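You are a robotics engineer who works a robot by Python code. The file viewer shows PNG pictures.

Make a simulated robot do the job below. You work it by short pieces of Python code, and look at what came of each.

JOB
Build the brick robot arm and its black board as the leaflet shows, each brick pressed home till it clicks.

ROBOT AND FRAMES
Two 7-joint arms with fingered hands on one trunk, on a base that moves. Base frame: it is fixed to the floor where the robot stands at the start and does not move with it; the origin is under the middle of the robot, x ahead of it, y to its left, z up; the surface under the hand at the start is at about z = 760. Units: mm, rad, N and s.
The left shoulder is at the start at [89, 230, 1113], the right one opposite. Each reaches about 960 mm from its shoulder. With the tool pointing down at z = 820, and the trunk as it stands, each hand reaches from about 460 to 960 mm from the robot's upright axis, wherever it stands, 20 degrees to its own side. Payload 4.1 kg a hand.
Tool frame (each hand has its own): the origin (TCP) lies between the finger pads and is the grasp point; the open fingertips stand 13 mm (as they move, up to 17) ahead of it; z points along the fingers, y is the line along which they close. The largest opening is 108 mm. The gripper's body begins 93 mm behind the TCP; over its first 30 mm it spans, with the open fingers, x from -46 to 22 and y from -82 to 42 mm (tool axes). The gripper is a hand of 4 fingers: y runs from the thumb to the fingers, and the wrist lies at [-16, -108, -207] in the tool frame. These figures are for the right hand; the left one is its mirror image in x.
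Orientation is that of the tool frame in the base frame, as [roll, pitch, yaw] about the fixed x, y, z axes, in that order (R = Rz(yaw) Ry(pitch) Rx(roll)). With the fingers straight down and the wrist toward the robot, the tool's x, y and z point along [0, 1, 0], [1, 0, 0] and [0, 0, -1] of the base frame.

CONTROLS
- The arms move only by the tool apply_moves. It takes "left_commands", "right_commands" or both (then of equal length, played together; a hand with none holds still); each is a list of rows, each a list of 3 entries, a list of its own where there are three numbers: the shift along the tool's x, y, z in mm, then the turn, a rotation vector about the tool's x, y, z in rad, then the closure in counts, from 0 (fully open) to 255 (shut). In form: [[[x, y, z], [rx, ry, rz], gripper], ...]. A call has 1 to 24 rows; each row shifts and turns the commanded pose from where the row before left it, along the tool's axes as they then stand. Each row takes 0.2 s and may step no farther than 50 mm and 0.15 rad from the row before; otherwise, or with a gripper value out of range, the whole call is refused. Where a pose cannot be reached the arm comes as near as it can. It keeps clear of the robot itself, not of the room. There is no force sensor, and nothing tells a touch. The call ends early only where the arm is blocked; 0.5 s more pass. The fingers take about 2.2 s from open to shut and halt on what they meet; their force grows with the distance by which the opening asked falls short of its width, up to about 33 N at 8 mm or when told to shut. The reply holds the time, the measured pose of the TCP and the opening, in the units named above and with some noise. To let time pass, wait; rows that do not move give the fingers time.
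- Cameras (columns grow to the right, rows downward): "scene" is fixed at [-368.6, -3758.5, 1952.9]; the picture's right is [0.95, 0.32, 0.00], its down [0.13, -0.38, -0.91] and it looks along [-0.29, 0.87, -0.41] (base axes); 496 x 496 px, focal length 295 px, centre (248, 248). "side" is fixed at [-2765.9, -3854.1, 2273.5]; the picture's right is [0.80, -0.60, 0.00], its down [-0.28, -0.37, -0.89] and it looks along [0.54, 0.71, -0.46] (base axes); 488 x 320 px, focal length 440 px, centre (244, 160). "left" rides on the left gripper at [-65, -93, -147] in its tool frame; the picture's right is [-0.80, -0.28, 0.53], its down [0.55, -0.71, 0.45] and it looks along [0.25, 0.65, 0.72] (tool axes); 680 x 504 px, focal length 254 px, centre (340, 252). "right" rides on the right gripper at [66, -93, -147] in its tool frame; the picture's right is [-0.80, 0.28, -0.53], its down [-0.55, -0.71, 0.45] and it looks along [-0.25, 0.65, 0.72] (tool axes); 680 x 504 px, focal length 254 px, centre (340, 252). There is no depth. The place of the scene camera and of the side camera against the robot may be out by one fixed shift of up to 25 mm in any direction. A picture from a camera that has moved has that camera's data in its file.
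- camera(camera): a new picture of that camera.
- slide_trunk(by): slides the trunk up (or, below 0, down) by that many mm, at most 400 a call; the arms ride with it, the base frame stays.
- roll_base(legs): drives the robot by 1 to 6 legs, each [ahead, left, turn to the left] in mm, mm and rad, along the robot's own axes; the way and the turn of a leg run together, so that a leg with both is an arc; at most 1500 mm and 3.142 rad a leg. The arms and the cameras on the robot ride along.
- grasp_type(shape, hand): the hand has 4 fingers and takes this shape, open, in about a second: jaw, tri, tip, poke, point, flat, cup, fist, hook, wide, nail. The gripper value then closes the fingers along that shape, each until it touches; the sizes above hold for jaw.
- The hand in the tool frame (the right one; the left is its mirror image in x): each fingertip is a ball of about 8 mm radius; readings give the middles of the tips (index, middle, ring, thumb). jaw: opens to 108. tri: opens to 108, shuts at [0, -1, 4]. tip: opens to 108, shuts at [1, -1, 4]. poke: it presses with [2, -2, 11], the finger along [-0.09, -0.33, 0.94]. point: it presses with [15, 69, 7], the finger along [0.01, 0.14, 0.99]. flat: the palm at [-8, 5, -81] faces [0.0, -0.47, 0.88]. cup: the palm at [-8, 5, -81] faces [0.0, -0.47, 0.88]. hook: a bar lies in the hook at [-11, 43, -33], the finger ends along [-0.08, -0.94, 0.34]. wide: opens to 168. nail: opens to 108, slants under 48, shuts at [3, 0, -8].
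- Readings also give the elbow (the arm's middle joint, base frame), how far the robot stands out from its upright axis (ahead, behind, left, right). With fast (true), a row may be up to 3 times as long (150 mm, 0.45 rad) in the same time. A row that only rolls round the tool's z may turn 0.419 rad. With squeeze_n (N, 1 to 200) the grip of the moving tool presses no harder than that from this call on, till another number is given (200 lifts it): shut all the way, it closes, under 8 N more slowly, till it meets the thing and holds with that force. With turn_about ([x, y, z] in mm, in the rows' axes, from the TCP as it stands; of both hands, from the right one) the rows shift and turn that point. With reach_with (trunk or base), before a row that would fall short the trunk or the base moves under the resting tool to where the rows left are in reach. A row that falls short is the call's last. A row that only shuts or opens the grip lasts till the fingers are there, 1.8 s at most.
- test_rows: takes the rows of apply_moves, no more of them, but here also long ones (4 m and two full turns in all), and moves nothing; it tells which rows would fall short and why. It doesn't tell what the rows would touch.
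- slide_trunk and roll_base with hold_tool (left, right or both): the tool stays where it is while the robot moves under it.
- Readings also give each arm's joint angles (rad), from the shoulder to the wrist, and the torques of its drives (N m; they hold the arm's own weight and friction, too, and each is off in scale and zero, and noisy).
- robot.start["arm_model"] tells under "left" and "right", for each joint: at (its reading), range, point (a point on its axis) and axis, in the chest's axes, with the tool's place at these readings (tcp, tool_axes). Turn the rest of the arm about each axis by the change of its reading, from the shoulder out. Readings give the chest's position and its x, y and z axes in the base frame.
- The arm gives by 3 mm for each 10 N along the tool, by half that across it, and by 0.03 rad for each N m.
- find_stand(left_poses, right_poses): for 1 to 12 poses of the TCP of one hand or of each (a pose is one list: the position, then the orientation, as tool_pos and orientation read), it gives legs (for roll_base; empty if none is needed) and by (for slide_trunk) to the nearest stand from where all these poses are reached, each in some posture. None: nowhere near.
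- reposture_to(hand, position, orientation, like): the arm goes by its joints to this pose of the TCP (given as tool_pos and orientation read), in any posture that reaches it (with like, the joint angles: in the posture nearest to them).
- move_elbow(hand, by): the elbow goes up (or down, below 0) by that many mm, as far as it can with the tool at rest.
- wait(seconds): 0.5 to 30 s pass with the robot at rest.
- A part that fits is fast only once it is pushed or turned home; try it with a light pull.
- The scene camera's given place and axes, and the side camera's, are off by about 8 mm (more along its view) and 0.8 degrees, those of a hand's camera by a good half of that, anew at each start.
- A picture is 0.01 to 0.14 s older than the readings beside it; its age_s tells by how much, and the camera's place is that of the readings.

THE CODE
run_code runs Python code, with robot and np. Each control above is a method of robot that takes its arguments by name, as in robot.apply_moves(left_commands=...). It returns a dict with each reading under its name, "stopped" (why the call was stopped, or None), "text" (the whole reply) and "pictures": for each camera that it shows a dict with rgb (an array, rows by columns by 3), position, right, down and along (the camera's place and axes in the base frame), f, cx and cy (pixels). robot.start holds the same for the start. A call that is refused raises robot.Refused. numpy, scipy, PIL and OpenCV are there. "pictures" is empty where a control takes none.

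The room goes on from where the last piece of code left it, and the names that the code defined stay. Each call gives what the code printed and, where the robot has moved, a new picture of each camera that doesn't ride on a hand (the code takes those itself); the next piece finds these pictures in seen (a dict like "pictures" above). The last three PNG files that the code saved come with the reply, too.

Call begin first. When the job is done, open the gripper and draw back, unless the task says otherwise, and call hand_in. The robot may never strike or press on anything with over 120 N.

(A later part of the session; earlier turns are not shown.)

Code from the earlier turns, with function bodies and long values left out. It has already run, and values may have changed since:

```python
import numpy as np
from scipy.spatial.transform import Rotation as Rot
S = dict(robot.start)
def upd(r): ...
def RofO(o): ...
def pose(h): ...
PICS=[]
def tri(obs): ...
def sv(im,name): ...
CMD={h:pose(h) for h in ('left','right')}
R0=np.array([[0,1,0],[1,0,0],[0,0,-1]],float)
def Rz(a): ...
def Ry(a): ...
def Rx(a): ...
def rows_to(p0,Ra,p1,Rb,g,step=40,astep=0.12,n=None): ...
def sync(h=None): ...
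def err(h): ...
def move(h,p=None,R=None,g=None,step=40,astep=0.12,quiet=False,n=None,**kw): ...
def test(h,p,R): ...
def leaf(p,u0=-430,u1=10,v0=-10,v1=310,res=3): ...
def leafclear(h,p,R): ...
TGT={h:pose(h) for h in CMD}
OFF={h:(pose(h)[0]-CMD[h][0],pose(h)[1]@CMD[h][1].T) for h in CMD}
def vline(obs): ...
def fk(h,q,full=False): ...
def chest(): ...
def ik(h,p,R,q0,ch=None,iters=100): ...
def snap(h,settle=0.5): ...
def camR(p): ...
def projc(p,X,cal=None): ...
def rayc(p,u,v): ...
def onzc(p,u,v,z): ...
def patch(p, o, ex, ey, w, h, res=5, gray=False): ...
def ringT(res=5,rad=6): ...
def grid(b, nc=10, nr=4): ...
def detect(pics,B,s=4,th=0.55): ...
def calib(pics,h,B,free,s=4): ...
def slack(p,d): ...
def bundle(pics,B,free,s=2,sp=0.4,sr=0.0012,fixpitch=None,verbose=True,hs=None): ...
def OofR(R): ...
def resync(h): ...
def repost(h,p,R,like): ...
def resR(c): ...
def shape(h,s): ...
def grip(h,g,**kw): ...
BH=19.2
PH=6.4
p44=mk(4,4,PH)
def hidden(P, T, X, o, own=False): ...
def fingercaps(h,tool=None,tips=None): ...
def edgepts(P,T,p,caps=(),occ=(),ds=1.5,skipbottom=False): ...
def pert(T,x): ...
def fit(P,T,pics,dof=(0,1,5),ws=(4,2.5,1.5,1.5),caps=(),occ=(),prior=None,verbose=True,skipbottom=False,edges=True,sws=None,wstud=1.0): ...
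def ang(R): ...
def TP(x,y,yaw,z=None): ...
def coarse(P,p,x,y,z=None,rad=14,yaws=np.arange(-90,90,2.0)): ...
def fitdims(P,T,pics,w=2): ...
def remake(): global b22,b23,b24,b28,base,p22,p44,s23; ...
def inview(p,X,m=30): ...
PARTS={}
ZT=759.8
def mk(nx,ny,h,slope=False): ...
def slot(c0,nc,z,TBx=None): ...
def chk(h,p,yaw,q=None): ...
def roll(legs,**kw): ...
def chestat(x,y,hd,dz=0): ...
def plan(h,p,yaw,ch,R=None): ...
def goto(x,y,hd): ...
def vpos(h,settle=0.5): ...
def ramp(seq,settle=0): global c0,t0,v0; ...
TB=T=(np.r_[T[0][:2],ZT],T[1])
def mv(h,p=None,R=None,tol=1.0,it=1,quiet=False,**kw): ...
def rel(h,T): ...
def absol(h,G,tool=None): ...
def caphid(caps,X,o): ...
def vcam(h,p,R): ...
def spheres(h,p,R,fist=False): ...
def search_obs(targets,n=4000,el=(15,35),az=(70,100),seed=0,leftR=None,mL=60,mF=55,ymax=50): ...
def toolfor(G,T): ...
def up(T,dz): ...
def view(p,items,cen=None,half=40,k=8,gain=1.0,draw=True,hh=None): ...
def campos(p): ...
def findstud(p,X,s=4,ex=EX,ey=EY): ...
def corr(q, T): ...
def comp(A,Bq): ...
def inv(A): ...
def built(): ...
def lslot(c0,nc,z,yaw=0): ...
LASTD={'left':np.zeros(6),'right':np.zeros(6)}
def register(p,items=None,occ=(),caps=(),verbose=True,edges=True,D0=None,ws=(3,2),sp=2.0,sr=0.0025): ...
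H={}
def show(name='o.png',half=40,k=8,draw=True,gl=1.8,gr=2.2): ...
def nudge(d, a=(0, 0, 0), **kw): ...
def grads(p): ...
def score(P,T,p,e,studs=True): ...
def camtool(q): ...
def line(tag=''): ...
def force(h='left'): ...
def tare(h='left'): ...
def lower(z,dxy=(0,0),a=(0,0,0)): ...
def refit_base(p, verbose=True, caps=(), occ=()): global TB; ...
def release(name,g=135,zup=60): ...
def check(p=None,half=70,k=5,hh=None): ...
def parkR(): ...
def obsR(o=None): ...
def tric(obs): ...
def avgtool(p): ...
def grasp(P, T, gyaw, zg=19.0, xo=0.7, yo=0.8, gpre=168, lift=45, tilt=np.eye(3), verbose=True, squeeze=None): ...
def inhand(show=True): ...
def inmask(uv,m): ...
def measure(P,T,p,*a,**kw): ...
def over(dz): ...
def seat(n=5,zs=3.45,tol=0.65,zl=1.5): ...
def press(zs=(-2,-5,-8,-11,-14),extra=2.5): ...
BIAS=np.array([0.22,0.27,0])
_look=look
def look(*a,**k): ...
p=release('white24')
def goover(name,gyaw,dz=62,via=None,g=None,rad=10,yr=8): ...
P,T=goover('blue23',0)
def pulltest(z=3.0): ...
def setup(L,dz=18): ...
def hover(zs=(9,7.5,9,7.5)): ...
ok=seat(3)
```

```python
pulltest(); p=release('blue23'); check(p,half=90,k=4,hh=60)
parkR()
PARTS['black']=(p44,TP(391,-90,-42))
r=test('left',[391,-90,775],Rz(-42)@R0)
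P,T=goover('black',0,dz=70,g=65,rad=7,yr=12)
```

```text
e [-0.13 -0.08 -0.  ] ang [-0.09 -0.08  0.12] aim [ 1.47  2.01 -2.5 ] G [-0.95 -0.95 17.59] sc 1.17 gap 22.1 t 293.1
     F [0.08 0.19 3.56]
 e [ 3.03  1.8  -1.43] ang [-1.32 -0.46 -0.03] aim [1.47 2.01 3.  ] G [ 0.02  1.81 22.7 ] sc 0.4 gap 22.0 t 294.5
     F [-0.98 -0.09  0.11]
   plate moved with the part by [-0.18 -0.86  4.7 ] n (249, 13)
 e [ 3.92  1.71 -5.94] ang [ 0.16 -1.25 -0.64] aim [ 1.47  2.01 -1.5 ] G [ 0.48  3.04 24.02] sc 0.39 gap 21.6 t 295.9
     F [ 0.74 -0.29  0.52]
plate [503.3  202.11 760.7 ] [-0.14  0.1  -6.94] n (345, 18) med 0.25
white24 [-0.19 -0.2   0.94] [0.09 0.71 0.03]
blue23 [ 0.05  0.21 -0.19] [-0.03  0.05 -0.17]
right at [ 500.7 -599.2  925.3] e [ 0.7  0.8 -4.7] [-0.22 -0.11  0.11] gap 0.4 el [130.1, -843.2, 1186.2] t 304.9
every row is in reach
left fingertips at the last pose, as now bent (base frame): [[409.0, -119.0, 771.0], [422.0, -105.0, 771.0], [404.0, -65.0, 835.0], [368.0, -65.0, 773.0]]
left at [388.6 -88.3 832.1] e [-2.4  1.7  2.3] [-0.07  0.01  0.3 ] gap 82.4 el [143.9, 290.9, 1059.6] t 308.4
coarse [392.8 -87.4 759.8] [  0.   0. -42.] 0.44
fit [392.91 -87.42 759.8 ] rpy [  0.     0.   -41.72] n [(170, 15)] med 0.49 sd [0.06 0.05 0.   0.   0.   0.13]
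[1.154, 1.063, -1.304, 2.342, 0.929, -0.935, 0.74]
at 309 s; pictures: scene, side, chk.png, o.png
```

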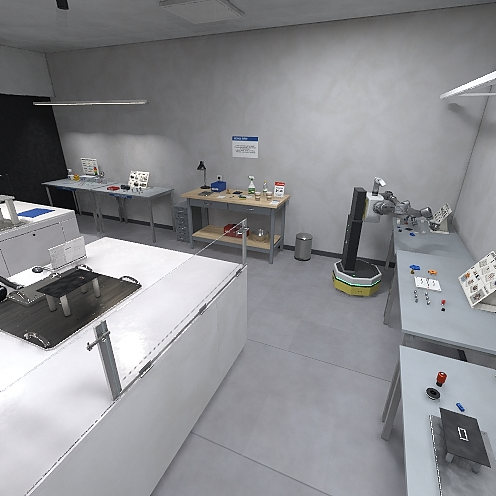

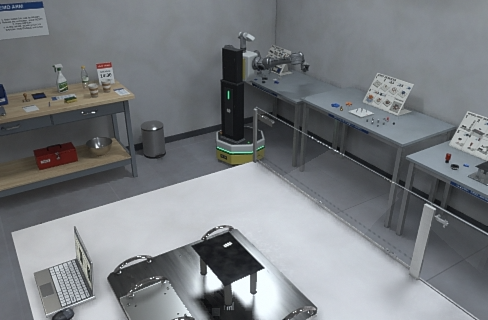

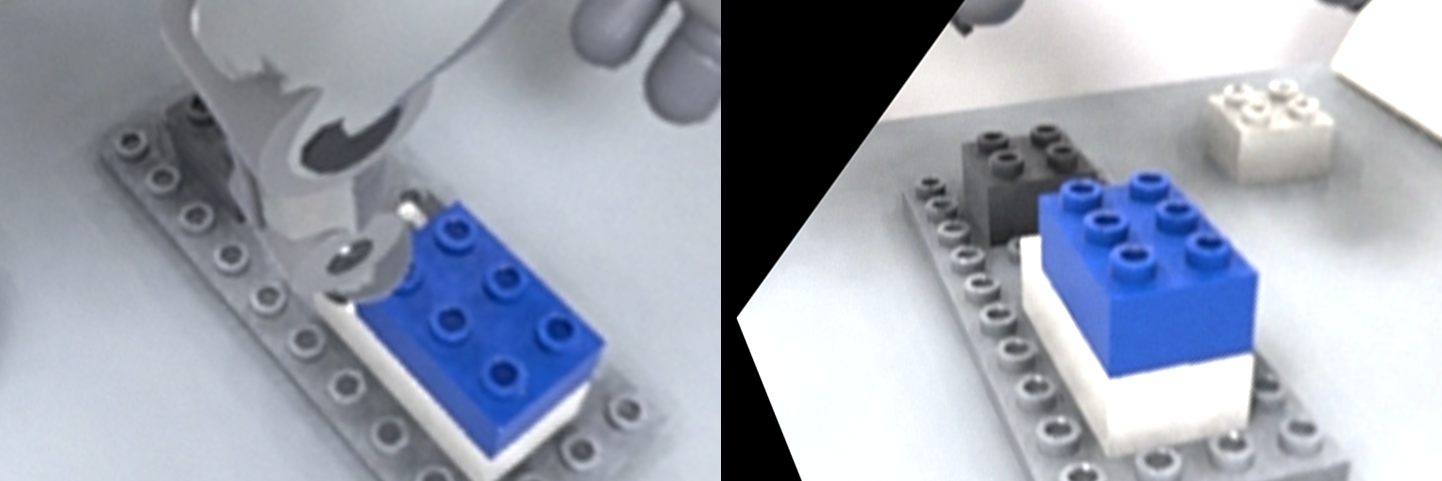

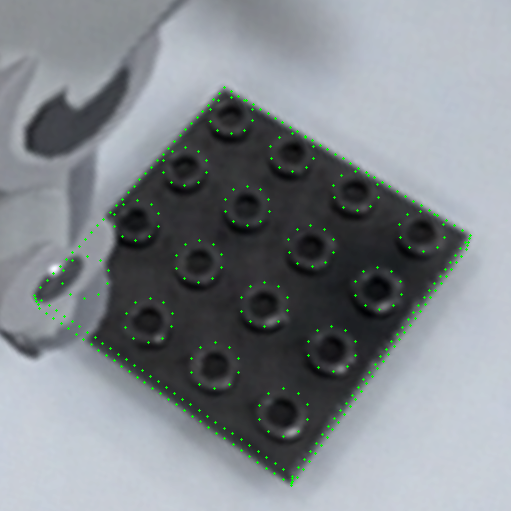

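```python
LASTD['left']=np.zeros(6)
def _look(settle=0.5,verbose=False,useR=True,dr=3.0):
    P=H['P']; pL=snap('left',settle); caps=fingercaps('left',camtool(pL)); Th=comp(camtool(slack(pL,LASTD['left'])),H['G']); occ=built()[1:]
    qL=register(pL,occ=[(P,Th)],caps=caps,verbose=verbose,D0=LASTD['left']); tool=camtool(qL); T0=comp(tool,H['G']); qs=[qL]
    caps=fingercaps('left',tool)
    T=fit(P,T0,qs,dof=range(6),caps=caps,prior=[1,1,0.3,1.5,1.5,2],ws=(2.5,1.5),occ=occ,verbose=verbose)
    if useR:
        pR=snap('right',0); qR=register(pR,occ=[(P,T)],caps=caps,verbose=verbose,D0=LASTD['right']); LASTD['right']=qR['D']; qs.append(qR)
        ry=T[0]+[0,0,P['h']]-campos(qL); ry/=np.linalg.norm(ry); e=edgepts(P,T,qR,caps,occ); ds=np.arange(-dr,dr+.01,0.25)
        sc=np.array([score(P,(T[0]+d*ry,T[1]),qR,e) for d in ds]); d=ds[(sc-0.01*ds**2*(3/dr)**2).argmax()]; H['sc']=sc.max()
        if verbose: print('depth',d,sc)
        T=fit(P,(T[0]+d*ry,T[1]),qs,dof=range(6),caps=caps,prior=[.5,.5,.5,1.5,1.5,1.5],ws=(1.25,1.25),occ=occ,verbose=verbose,sws=(1,1))
    H['T']=T; H['qs']=qs; H['tool']=tool; H['G']=comp(inv(tool),T)
    Tt=comp(TB,H['L']); e=TB[1].T@(T[0]-Tt[0]); ea=np.degrees(TB[1].T@Rot.from_matrix(T[1]@Tt[1].T).as_rotvec())
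    H['e']=e; H['ea']=ea
    return e,ea
def pulltest(z=3.0):
    lower(-2.5); D0=LASTD['right'].copy(); G0=H['G']; LASTD['right'][2]-=z+0.7; LASTD['left']=H['qs'][0]['D']*0.5-[0,0,z+0.7,0,0,0]; lower(z); D=H['qs'][1]['D']-D0
    c=TB[0]+TB[1]@H['L'][0]; mvd=-(D[:3]+np.cross(D[3:],c-campos(H['qs'][1])))
    print('   plate moved with the part by',mvd,'n',H['qs'][1]['n']); LASTD['right']=D0; LASTD['left']=np.zeros(6); H['G']=G0
Rg=Rz(ang(T[1])[2])@R0
mv('left',T[0]+[0,0,32]-Rg@[1.5,0.5,0],Rg,step=12); upd(robot.wait(seconds=0.5))
mv('left',T[0]+[0,0,19]-Rg@[1.5,0.5,0],Rg,step=6)
def prelook():
    global T
    p=snap('left'); ct=camtool(p); T=fit(P,T,[p],caps=fingercaps('left',ct),ws=(2.5,1.5),verbose=False); g=comp(inv(ct),T)
    print('part in tool',g[0],ang(R0@g[1]),'z',round(ct[0][2]-ZT,1),round(p['tool'][0][2]-ZT,1),'cmd',round(CMD['left'][0][2]+OFF['left'][0][2]-ZT,1),'F',force(),np.array(S['left_fingertips'])[[0,1,3]].ravel()); return p,g
tare(); p,g=prelook()
for i in range(4):
    move('left',CMD['left'][0]+Rg@[0.5*(g[0][0]-1.5),0.5*(g[0][1]-0.5),1.6],quiet=True); p,g=prelook()
sv(view(p,[(P,T)],half=60,k=6,gain=1.5),'o.png')
```

```text
left at [393.  -86.3 790.8] e [ 1.46  1.9  -1.  ] [-0.07  0.01 -0.1 ] gap 82.4 el [140.9, 286.5, 1028.3] t 310.2
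left at [393.  -87.7 778.1] e [ 1.46  0.5  -0.7 ] [-0.07  0.01  0.02] gap 82.4 el [137.5, 286.1, 1018.4] t 311.8
part in tool [ 1.56 -1.48 18.64] [0.02 0.14 0.02] z 18.6 18.3 cmd 18.6 F [-0.53  0.89  0.4 ] [ -9.9  46.8   4.2   9.9  47.    4.9   4.9 -48.1   2.6]
part in tool [ 2.31 -0.82 16.46] [ 0.17  0.14 -0.1 ] z 16.5 15.5 cmd 17.0 F [ 0.32 -0.2  -0.29] [ -9.9  46.8   4.2   9.9  47.    4.9   4.9 -48.1   2.6]
part in tool [ 2.16 -0.59 14.69] [0.14 0.07 0.02] z 14.7 13.6 cmd 15.4 F [ 0.26  0.5  -0.34] [ -9.9  46.8   4.2   9.9  47.    4.9   4.9 -48.1   2.6]
part in tool [ 0.92  0.13 14.25] [ 0.08  0.19 -0.01] z 14.3 13.6 cmd 13.8 F [ 1.15 -0.63 -0.74] [ -9.9  46.8   4.2   9.9  47.    4.9   4.9 -48.1   2.6]
part in tool [ 1.47  0.58 13.19] [-0.    0.33  0.02] z 13.2 12.9 cmd 12.2 F [2.32 0.45 2.66] [ -9.9  46.8   4.2  10.7  48.1   4.1   4.9 -48.1   2.6]
at 316 s; pictures: scene, side, o.png
```

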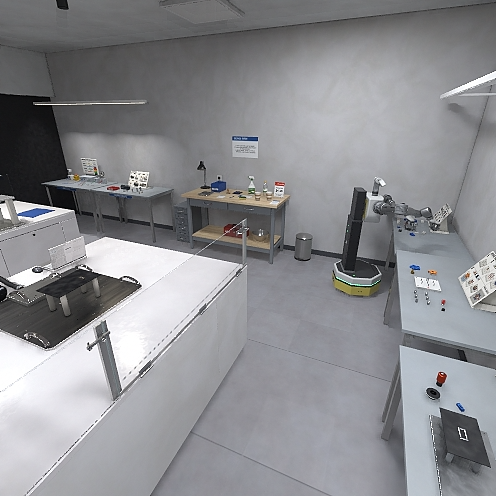

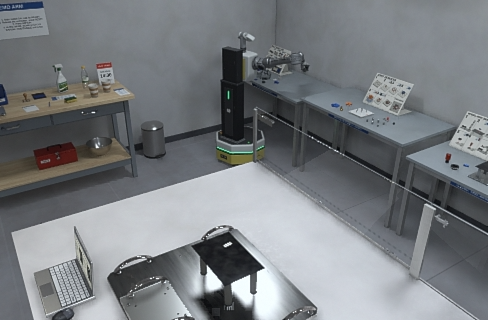

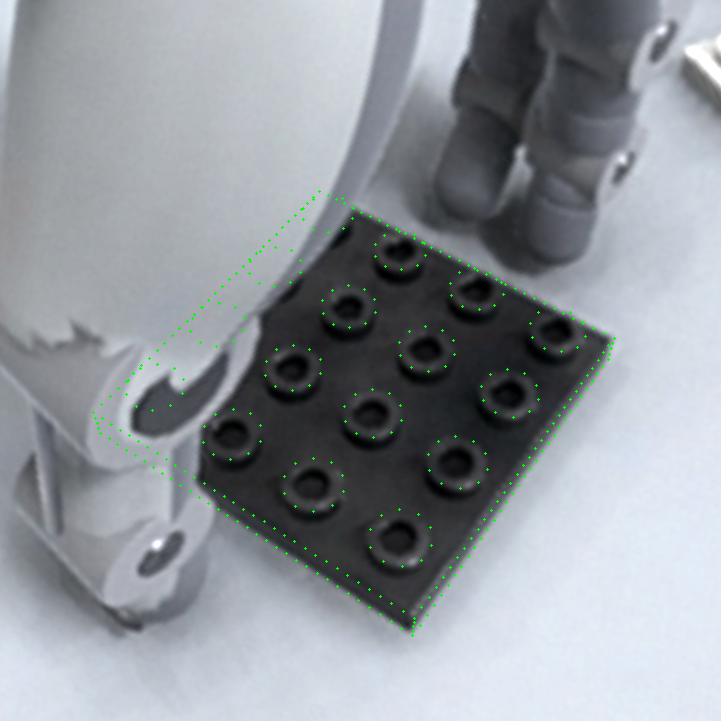

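```python
G=g
grip('left',90); grip('left',255,squeeze_n=12); upd(robot.wait(seconds=0.5)); print(S['left_finger_gap'],S['left_fingertips'],force())
p0=snap('left',0)
move('left',CMD['left'][0]+[0,0,8],step=4); H.clear(); H.update(P=P,G=G); inhand(False); p1=PICS[-1]
sv(np.hstack([view(p0,[(P,T)],half=55,k=6,gain=1.6),view(p1,[(P,comp(camtool(p1),H['G']))],half=55,k=6,gain=1.6)]),'o.png')
```

```text
48.9 [[-8.7, 31.8, 3.9], [10.5, 33.2, 3.8], [27.2, -4.4, -70.9], [2.9, -30.6, 3.2]] [ 0.31 -0.57  9.77]
left at [388.8 -88.  778.3] err [-1.37 -0.14 -0.74] [ 0.04 -0.01  0.14] gap 46.9 t 320.0
fit [390.26 -88.74 766.04] rpy [  6.54  10.18 -45.18] n [(102, 0)] med 0.73 sd [0.55 0.32 0.5  1.25 1.38 0.48]
G [ 1.1   1.13 13.19] [ 6.69 10.29 -3.37] gap 47.0 [[-8.6, 31.1, 4.3], [8.8, 32.3, 3.8], [27.2, -4.4, -70.9], [2.3, -31.3, 1.9]]
at 321 s; pictures: scene, side, o.png
```

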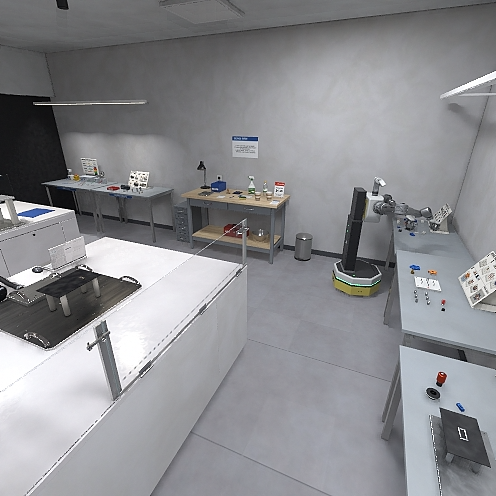

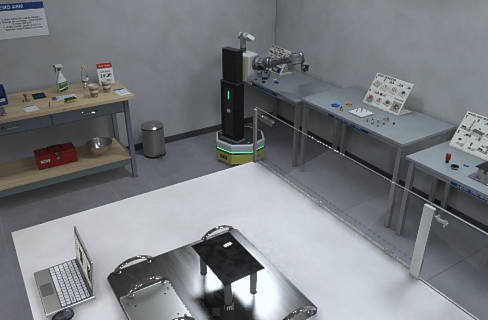

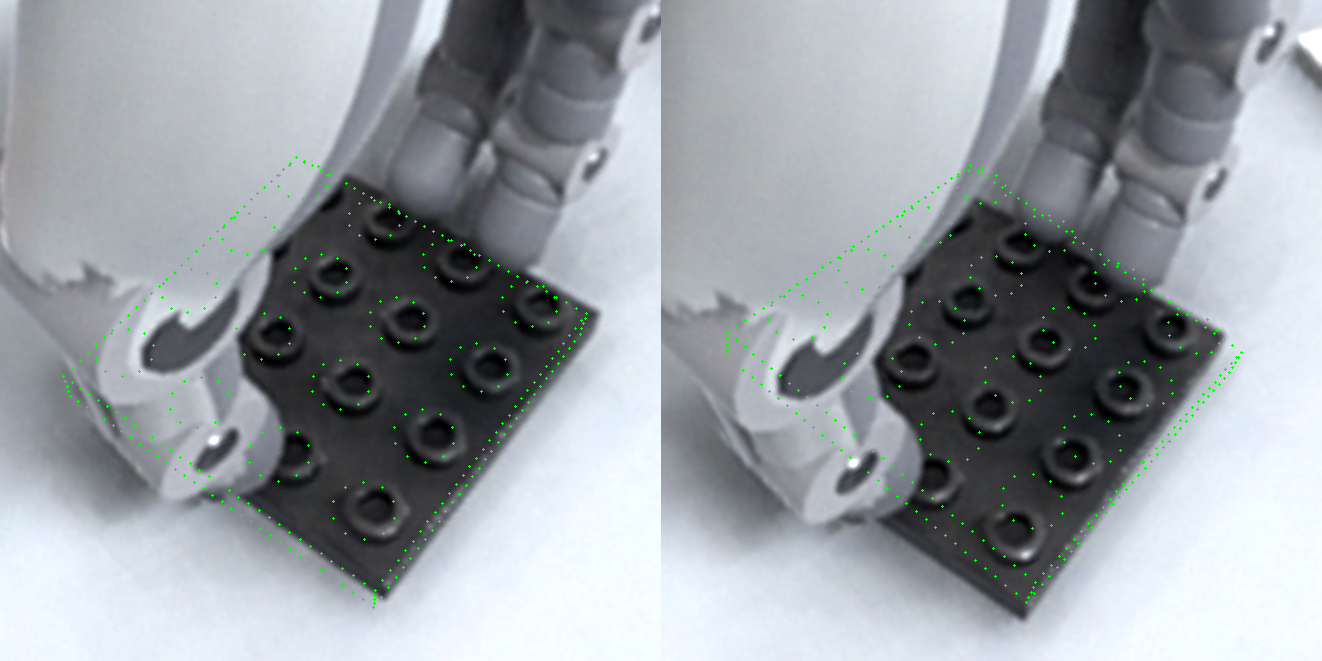

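```python
O2=(np.array([470,-330,840.]),Rz(50)@Ry(-18)@Rx(-17)@R0)
r=test('right',*O2)
mv('right',[480,-400,900],O2[1]); mv('right',*O2)
pR=snap('right'); pL=snap('left',0)
Tq=fit(P,T,[pL],dof=(0,1,5),caps=fingercaps('left',camtool(pL)),ws=(4,3,2,1.5))
sv(np.hstack([view(pL,[(P,Tq)],half=55,k=6,gain=1.6),view(pR,[(P,Tq)],half=55,k=6,gain=2,draw=False)]),'o.png')
```

```text
every row is in reach
right fingertips at the last pose, as now bent (base frame): [[464.0, -318.0, 857.0], [449.0, -344.0, 896.0], [456.0, -358.0, 904.0], [464.0, -308.0, 875.0]]
right at [ 477.3 -399.7  901.1] e [-2.7  0.3  1.1] [ 0.04  0.19 -0.28] gap 0.4 el [227.3, -817.3, 1098.2] t 322.8
right at [ 468.  -329.4  842.3] e [-2.   0.6  2.3] [ 0.19 -0.21  0.01] gap 0.4 el [277.4, -763.8, 1000.2] t 324.1
fit [388.95 -85.07 759.8 ] rpy [  0.     0.   -43.43] n [(159, 6)] med 0.69 sd [0.07 0.08 0.   0.   0.   0.16]
at 325 s; pictures: scene, side, o.png
```

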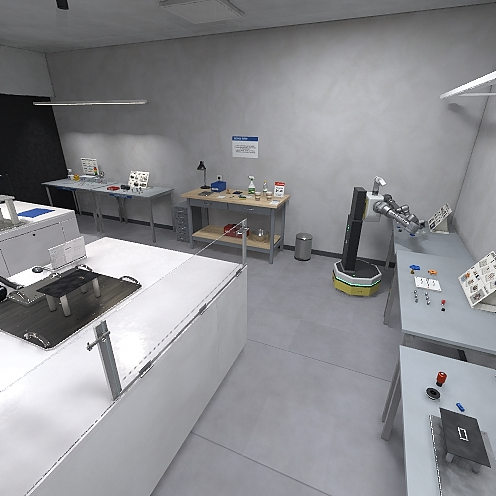

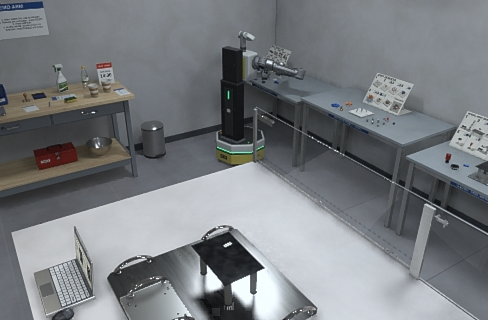

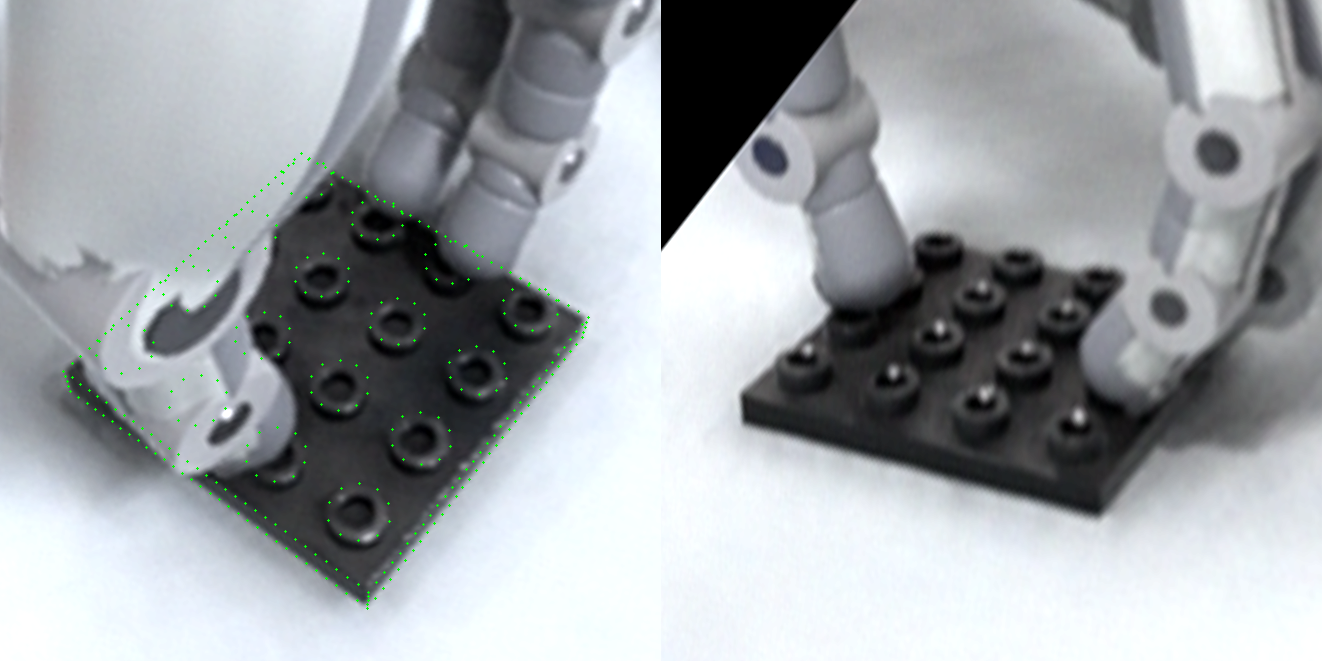

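```python
grip('left',80,squeeze_n=200); upd(robot.wait(seconds=0.5)); move('left',CMD['left'][0]+[0,0,8]); 
p=snap('left'); T,sc=coarse(P,p,Tq[0][0],Tq[0][1],rad=7,yaws=np.arange(-50,-35,1.)); T=fit(P,T,[p],caps=fingercaps('left',camtool(p))); print(S['left_finger_gap'],S['left_fingertips'])
def toolrot(ax,deg): return Rot.from_euler(ax,deg,degrees=True).as_matrix()
Rg=Rz(ang(T[1])[2])@R0@toolrot('x',-1.2)   # thumb side lower
print('tip heights',(Rg@np.array(S['left_fingertips']).T)[2])
mv('left',T[0]+[0,0,20]-Rz(ang(T[1])[2])@R0@[1.5,0.,0],Rg,step=6)
upd(robot.wait(seconds=0.5)); tare(); p,g=prelook()
for i in range(3):
    move('left',CMD['left'][0]+Rg@[0.6*(g[0][0]-1.5),0.6*(g[0][1]),2.0],quiet=True); p,g=prelook()
pR=snap('right',0)
sv(np.hstack([view(p,[(P,T)],half=55,k=6,gain=1.6),view(pR,[(P,T)],half=55,k=6,gain=2,draw=False)]),'o.png')
```

```text
left at [389.4 -89.  787.5] err [-0.77 -1.14  0.46] [-0.09  0.01  0.08] gap 75.5 t 326.9
fit [391.02 -86.07 759.8 ] rpy [  0.     0.   -43.48] n [(146, 11)] med 0.55 sd [0.08 0.06 0.   0.   0.   0.15]
75.5 [[-8.9, 45.0, 4.9], [9.3, 44.9, 3.7], [27.4, -8.2, -60.1], [5.5, -45.3, 2.3]]
tip heights [-3.96 -2.76 59.92 -3.25]
left at [388.9 -86.8 779.7] e [-1.09  0.35 -0.1 ] [-0.07  0.09  0.06] gap 75.5 el [132.2, 289.6, 1019.8] t 328.3
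part in tool [ 3.39  0.48 18.92] [ 0.11  1.1  -0.41] z 18.9 20.0 cmd 20.0 F [-0.97  1.14  0.38] [ -8.9  45.    4.9   9.3  44.9   3.7   5.5 -45.3   2.3]
part in tool [ 1.51 -3.52 16.74] [ 0.06  1.18 -0.02] z 16.8 16.7 cmd 18.0 F [-1.45  1.49  1.18] [ -8.9  45.    4.9   9.3  44.9   3.7   5.5 -45.3   2.3]
part in tool [ 1.77 -1.61 14.66] [0.1  1.19 0.06] z 14.7 15.7 cmd 15.9 F [-0.58  0.37  0.39] [ -8.9  45.    4.9   9.3  44.9   3.7   5.5 -45.3   2.3]
part in tool [ 1.82 -0.93 13.13] [ 0.06  1.02 -0.1 ] z 13.2 13.5 cmd 13.9 F [-0.41  0.51  1.95] [ -8.9  45.    4.9   9.3  44.9   3.7   4.9 -44.6   3. ]
at 333 s; pictures: scene, side, o.png
```

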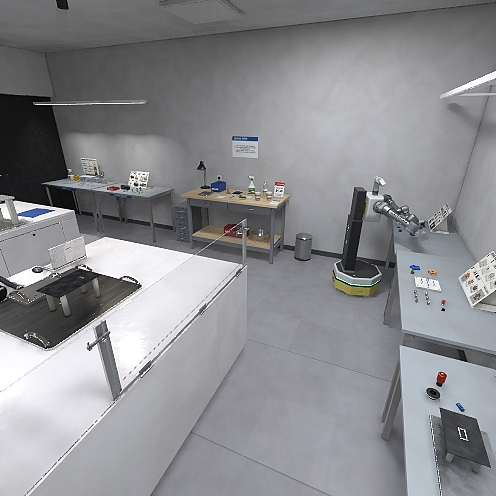

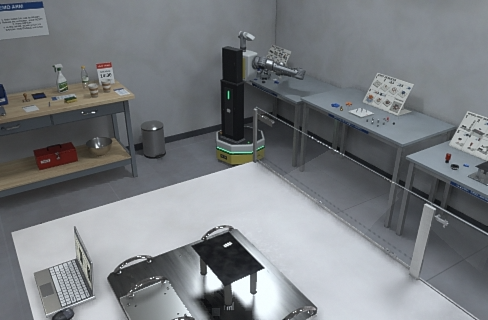

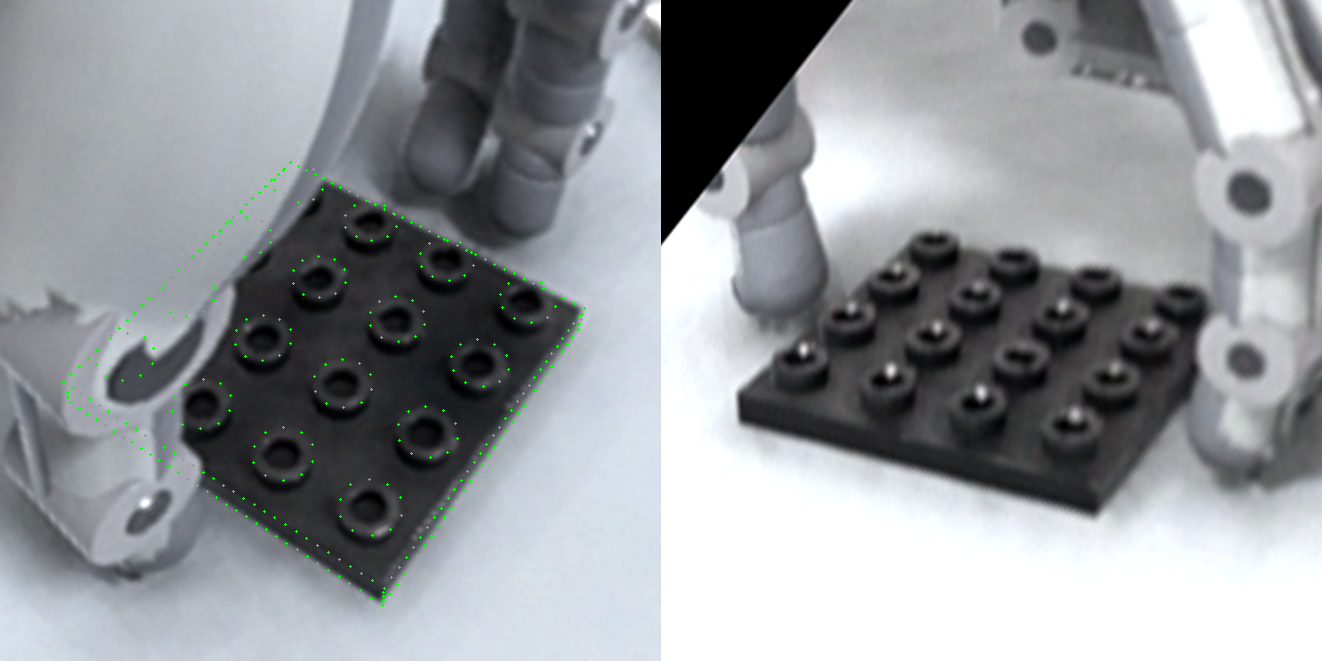

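```python
move('left',CMD['left'][0]+Rg@[0,-0.5,2.5],quiet=True); p,g=prelook()
for gg in (92,100,108,116):
    grip('left',gg,squeeze_n=7); p,g=prelook(); print('  ',gg,S['left_finger_gap'])
pR=snap('right',0)
sv(np.hstack([view(p,[(P,T)],half=55,k=6,gain=1.6),view(pR,[(P,T)],half=55,k=6,gain=1.6,draw=False)]),'o.png')
```

```text
part in tool [ 1.81 -0.73 13.01] [ 0.03  0.92 -0.01] z 13.0 13.3 cmd 11.4 F [ 0.15 -0.23  3.62] [ -8.9  45.    4.9   9.3  44.9   3.7   4.9 -44.6   3. ]
part in tool [ 1.58 -0.52 13.26] [ 0.01  0.94 -0.01] z 13.3 13.6 cmd 11.4 F [ 1.71 -1.31  3.48] [ -9.1  41.1   5.5   9.2  42.    4.    4.7 -42.    3.3]
   92 70.0
part in tool [ 1.51  0.63 13.13] [ 0.01  0.97 -0.05] z 13.1 13.5 cmd 11.4 F [ 1.92 -1.93  3.56] [ -9.2  40.8   4.4   8.3  41.2   3.7   3.2 -39.8   3.7]
   100 65.3
part in tool [ 1.22  0.21 13.03] [0.02 0.91 0.15] z 13.0 13.7 cmd 11.4 F [ 0.25 -0.06  3.8 ] [ -9.   39.1   3.7   9.2  39.6   3.7   4.  -39.2   2.9]
   108 62.3
part in tool [ 1.39 -0.51 13.42] [-0.05  0.94 -0.26] z 13.4 14.1 cmd 11.4 F [0.07 1.13 6.09] [-10.1  37.2   3.8   8.9  37.2   5.2   3.7 -37.7   2.7]
   116 58.6
at 340 s; pictures: scene, side, o.png
```

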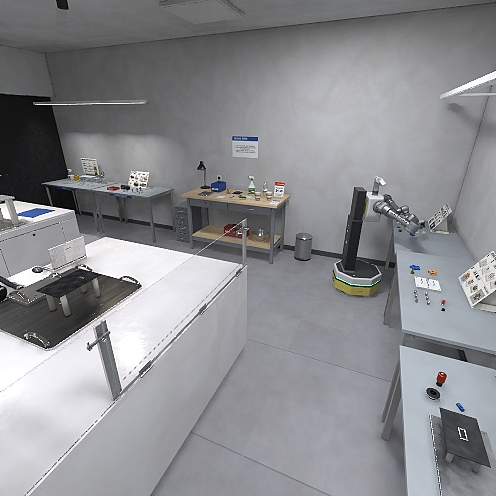

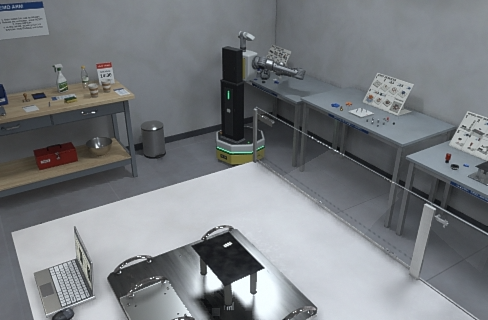

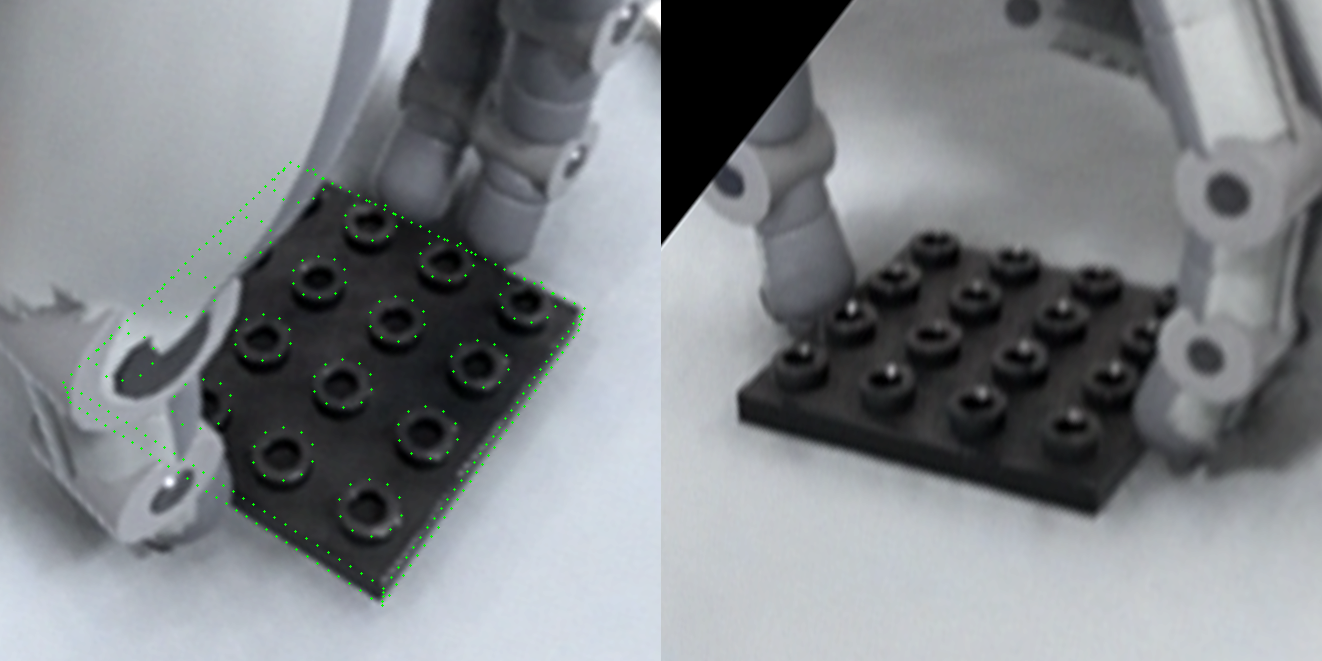

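```python
G=g
move('left',CMD['left'][0]+[0,0,10],step=2,quiet=True); p=snap('left',1.0); pR=snap('right',0); print(S['left_finger_gap'],S['left_fingertips'],force())
Th=comp(camtool(p),G)
sv(np.hstack([view(p,[(P,Th)],half=55,k=6,gain=1.6),view(pR,[(P,T)],half=55,k=6,gain=1.6,draw=False)]),'o.png')
```

```text
58.3 [[-8.7, 36.8, 5.1], [9.9, 36.7, 4.4], [26.8, -7.6, -59.5], [4.5, -36.8, 3.1]] [-0.18  0.48  0.74]
at 342 s; pictures: scene, side, o.png
```

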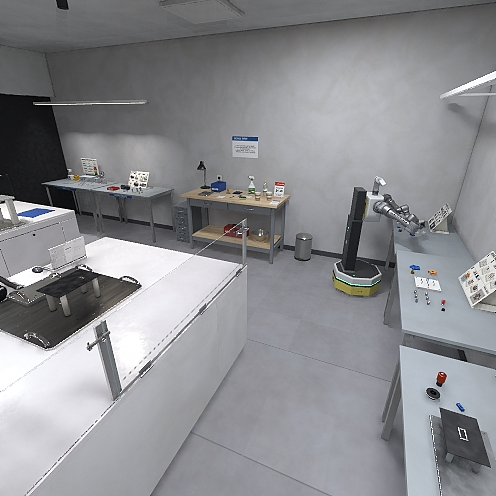

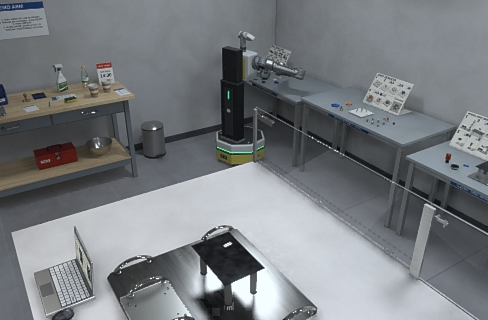

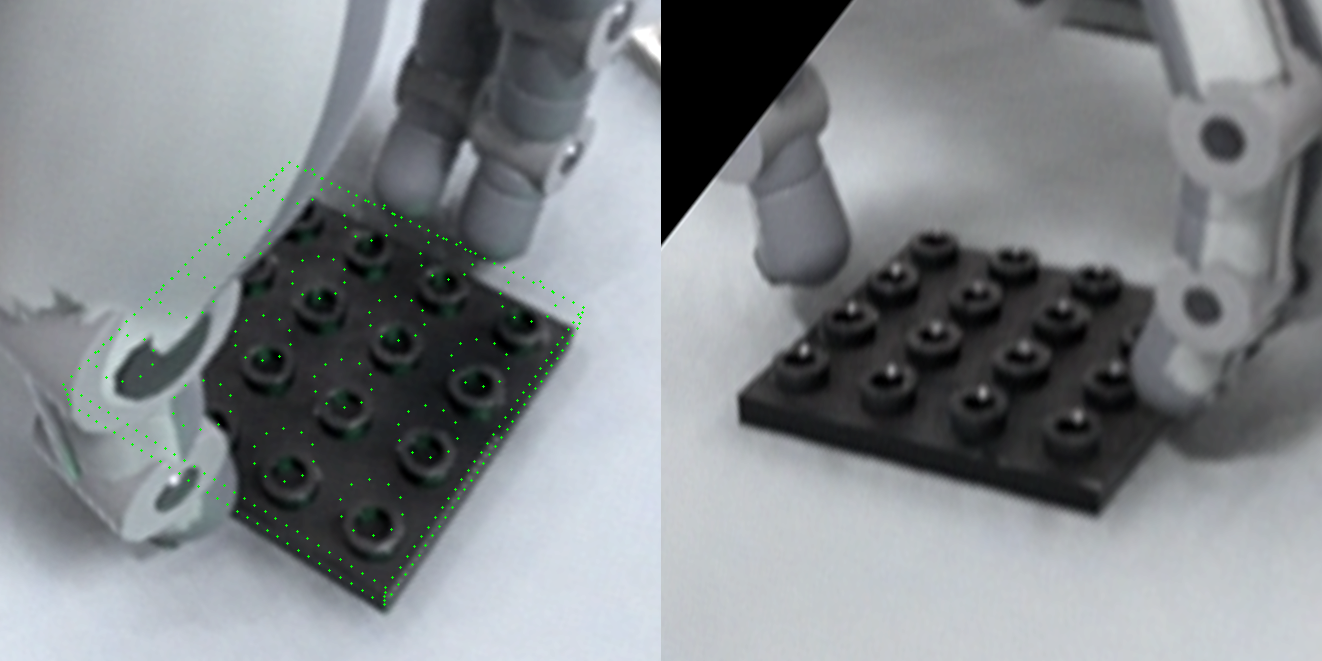

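```python
TGT['left']=(CMD['left'][0]+OFF['left'][0],OFF['left'][1]@CMD['left'][1])
mv('left',[390,-50,835],Rz(-10)@R0)
mv('right',[465,-290,860],Rz(50)@Ry(-25)@Rx(-17)@R0)
shape('left','nail'); ims=[]
for gg in (80,104,130,150,175,200):
    grip('left',gg,squeeze_n=200); pR=snap('right'); print(gg,S['left_finger_gap'],S['left_fingertips'])
    ims.append(view(pR,[],cen=pose('left')[0]+[0,0,5],half=58,hh=30,k=6,gain=1.4,draw=False))
sv(np.vstack([np.hstack(ims[i:i+2]) for i in (0,2,4)]),'o.png')
```

```text
left at [390.5 -51.  835.2] e [ 0.5 -1.   0.2] [ 0.03 -0.16 -0.19] gap 58.3 el [133.0, 289.3, 1023.3] t 343.8
right at [ 464.3 -288.4  859.3] e [-0.7  1.6 -0.7] [-0.19  0.06  0.07] gap 0.4 el [289.7, -739.2, 971.3] t 344.7
80 74.1 [[0.4, 44.7, 3.7], [10.6, -3.8, -51.5], [26.6, -7.8, -59.1], [5.3, -45.3, 2.7]]
104 63.9 [[-0.3, 39.5, -0.9], [9.9, -4.0, -51.5], [27.1, -8.6, -59.1], [3.7, -39.8, -1.5]]
130 53.3 [[0.3, 33.8, -4.6], [9.0, -4.6, -50.9], [26.8, -8.6, -60.5], [1.9, -35.2, -6.0]]
150 44.5 [[0.2, 30.2, -8.1], [9.0, -4.6, -50.9], [27.2, -8.1, -59.6], [1.2, -30.3, -9.2]]
175 34.2 [[-0.6, 24.0, -7.8], [9.0, -4.6, -50.9], [25.8, -8.3, -59.8], [1.1, -24.9, -8.8]]
200 23.2 [[-2.1, 18.9, -8.0], [9.0, -4.5, -50.7], [27.2, -7.6, -59.0], [-0.3, -20.4, -9.5]]
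at 355 s; pictures: scene, side, o.png
```

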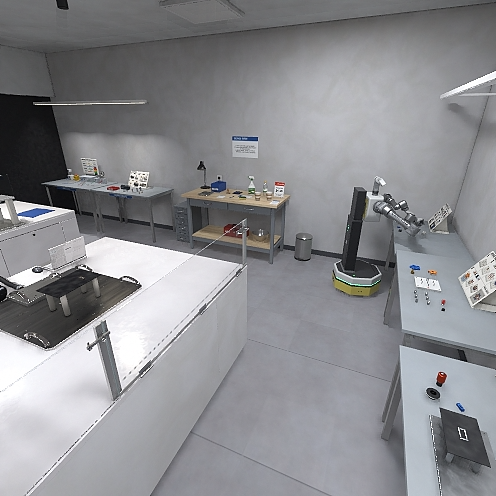

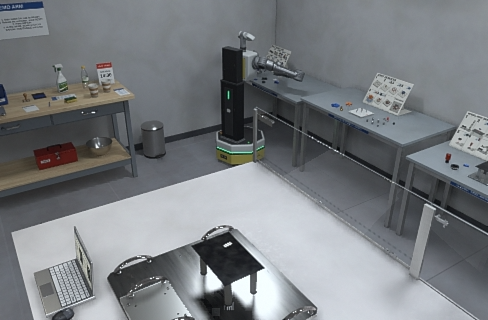

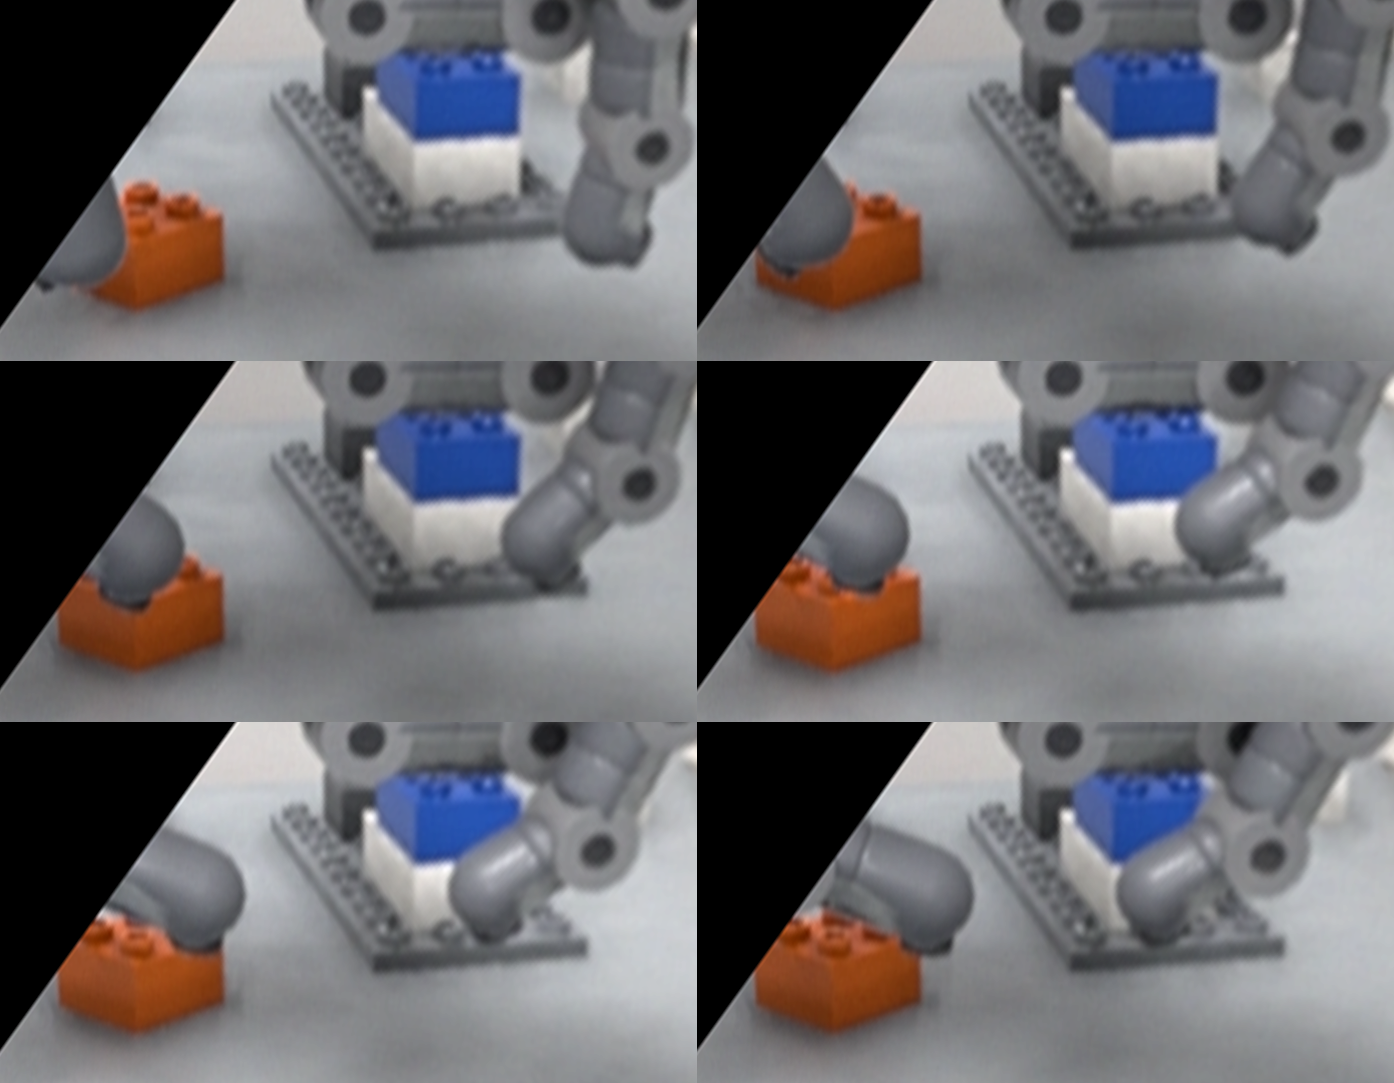

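```python
shape('left','tri'); grip('left',80); mv('right',*O2,quiet=True)
Rg=Rz(ang(T[1])[2])@R0@toolrot('x',-0.3)
mv('left',T[0]+[0,0,45],Rg,quiet=True); mv('left',T[0]+[0,0,19]-Rg@[1.5,0.,0],Rg,step=8)
upd(robot.wait(seconds=0.5)); tare(); p,g=prelook()
for i in range(3):
    move('left',CMD['left'][0]+Rg@[0.6*(g[0][0]-1.5),0.6*(g[0][1]),3.2],quiet=True); p,g=prelook()
grip('left',96); p,g=prelook()
grip('left',255,squeeze_n=3); p,g=prelook(); print(S['left_finger_gap']); p,g=prelook(); print(S['left_finger_gap'])
pR=snap('right',0)
sv(np.hstack([view(p,[(P,T)],half=55,k=6,gain=1.6),view(pR,[(P,T)],half=55,k=6,gain=1.6,draw=False)]),'o.png')
```

```text
left at [387.6 -88.2 777.7] e [-0.6  -1.15 -1.1 ] [-0.18  0.14 -0.14] gap 76.5 el [135.5, 286.3, 1019.0] t 361.7
part in tool [ 3.77 -0.45 19.67] [0.05 0.48 0.48] z 19.7 18.2 cmd 18.5 F [-1.18  1.1   0.81] [ -8.9  44.    5.5   8.1  43.6   3.5   5.7 -46.    2.7]
part in tool [ 2.56 -0.61 16.09] [0.14 0.38 0.63] z 16.1 14.2 cmd 15.2 F [-0.4   1.05  1.28] [ -8.9  44.    5.5   8.1  43.6   3.5   5.7 -46.    2.7]
part in tool [ 1.59 -0.23 13.53] [0.1  0.43 0.62] z 13.5 12.8 cmd 12.0 F [-1.35  0.91  2.46] [ -9.   45.4   4.1  10.3  44.7   3.3   5.7 -46.    2.7]
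part in tool [ 0.97 -2.03 14.06] [0.12 0.16 0.82] z 14.1 13.0 cmd 8.8 F [-0.67 -0.01  8.9 ] [ -8.8  42.3   5.2   9.7  44.4   4.2   3.7 -39.6   2.8]
part in tool [ 0.7  -1.33 13.93] [0.03 0.2  1.27] z 13.9 12.9 cmd 8.8 F [ 0.11 -0.3   9.07] [ -9.3  39.2   4.    9.9  37.9   4.2   3.5 -38.3   2.4]
part in tool [ 1.16  0.52 13.28] [-0.08  0.45  0.84] z 13.3 13.0 cmd 8.8 F [ 0.18 -0.1   7.77] [ -9.   38.7   4.1   9.9  36.7   3.5   3.5 -38.3   2.4]
59.8
part in tool [ 1.16  0.53 13.28] [-0.08  0.45  0.83] z 13.3 13.0 cmd 8.8 F [ 0.39 -0.26  8.6 ] [ -9.   38.7   4.1   9.9  36.7   3.5   3.5 -38.3   2.4]
59.8
at 369 s; pictures: scene, side, o.png
```

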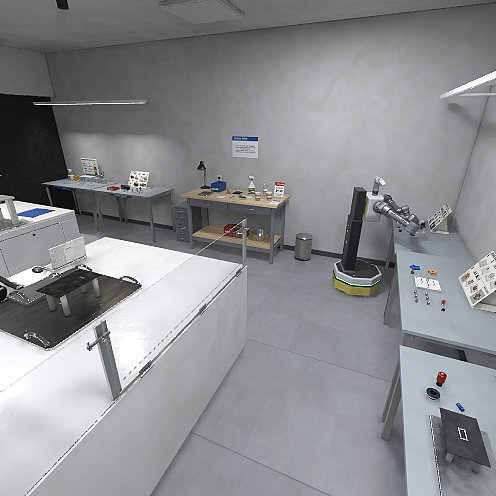

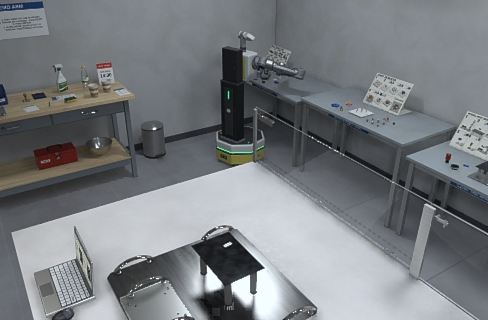

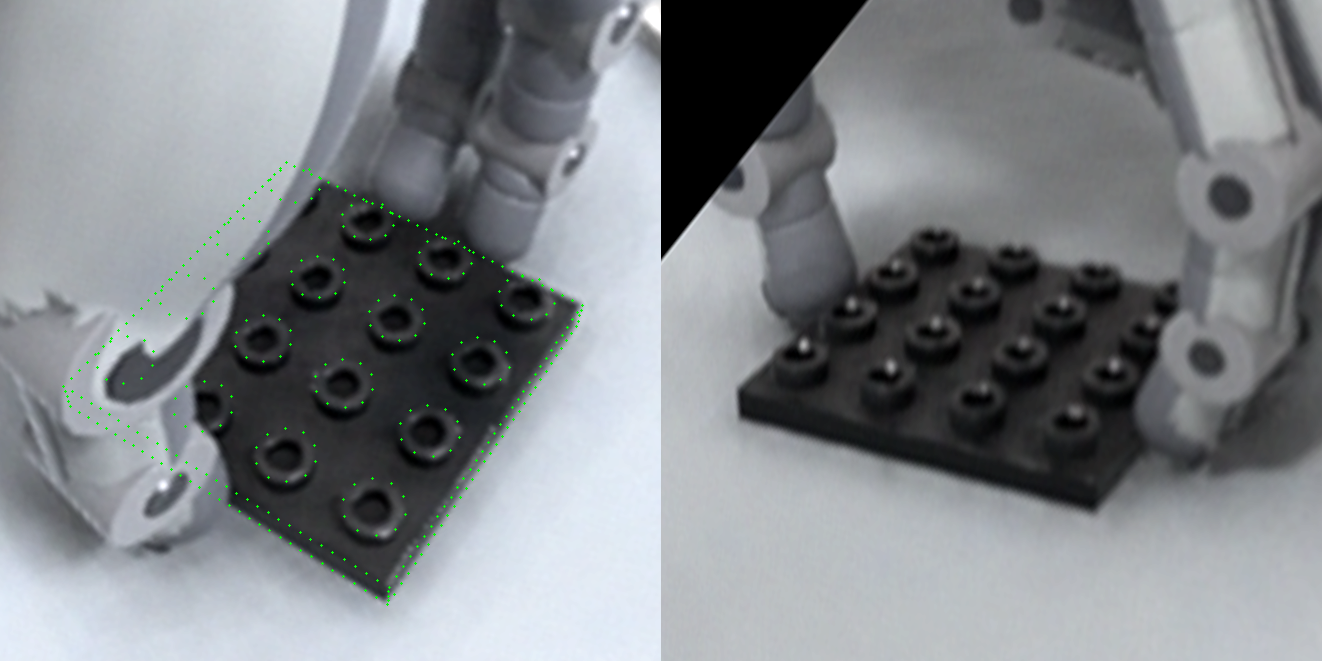

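```python
G=g
move('left',CMD['left'][0]+[0,0,14],step=7,quiet=True); p=snap('left',0); print(S['left_finger_gap']); p=snap('left',1.0); pR=snap('right',0); print(S['left_finger_gap'],S['left_fingertips'],force())
Th=comp(camtool(p),G)
sv(np.hstack([view(p,[(P,Th)],half=55,k=6,gain=1.6),view(pR,[(P,T)],half=55,k=6,gain=1.6,draw=False)]),'o.png')
```

```text
51.1
39.8 [[-10.6, 24.4, 3.8], [8.5, 26.9, 3.4], [26.3, -7.5, -60.1], [1.8, -30.3, 2.7]] [-0.74  1.08  1.58]
at 371 s; pictures: scene, side, o.png
```

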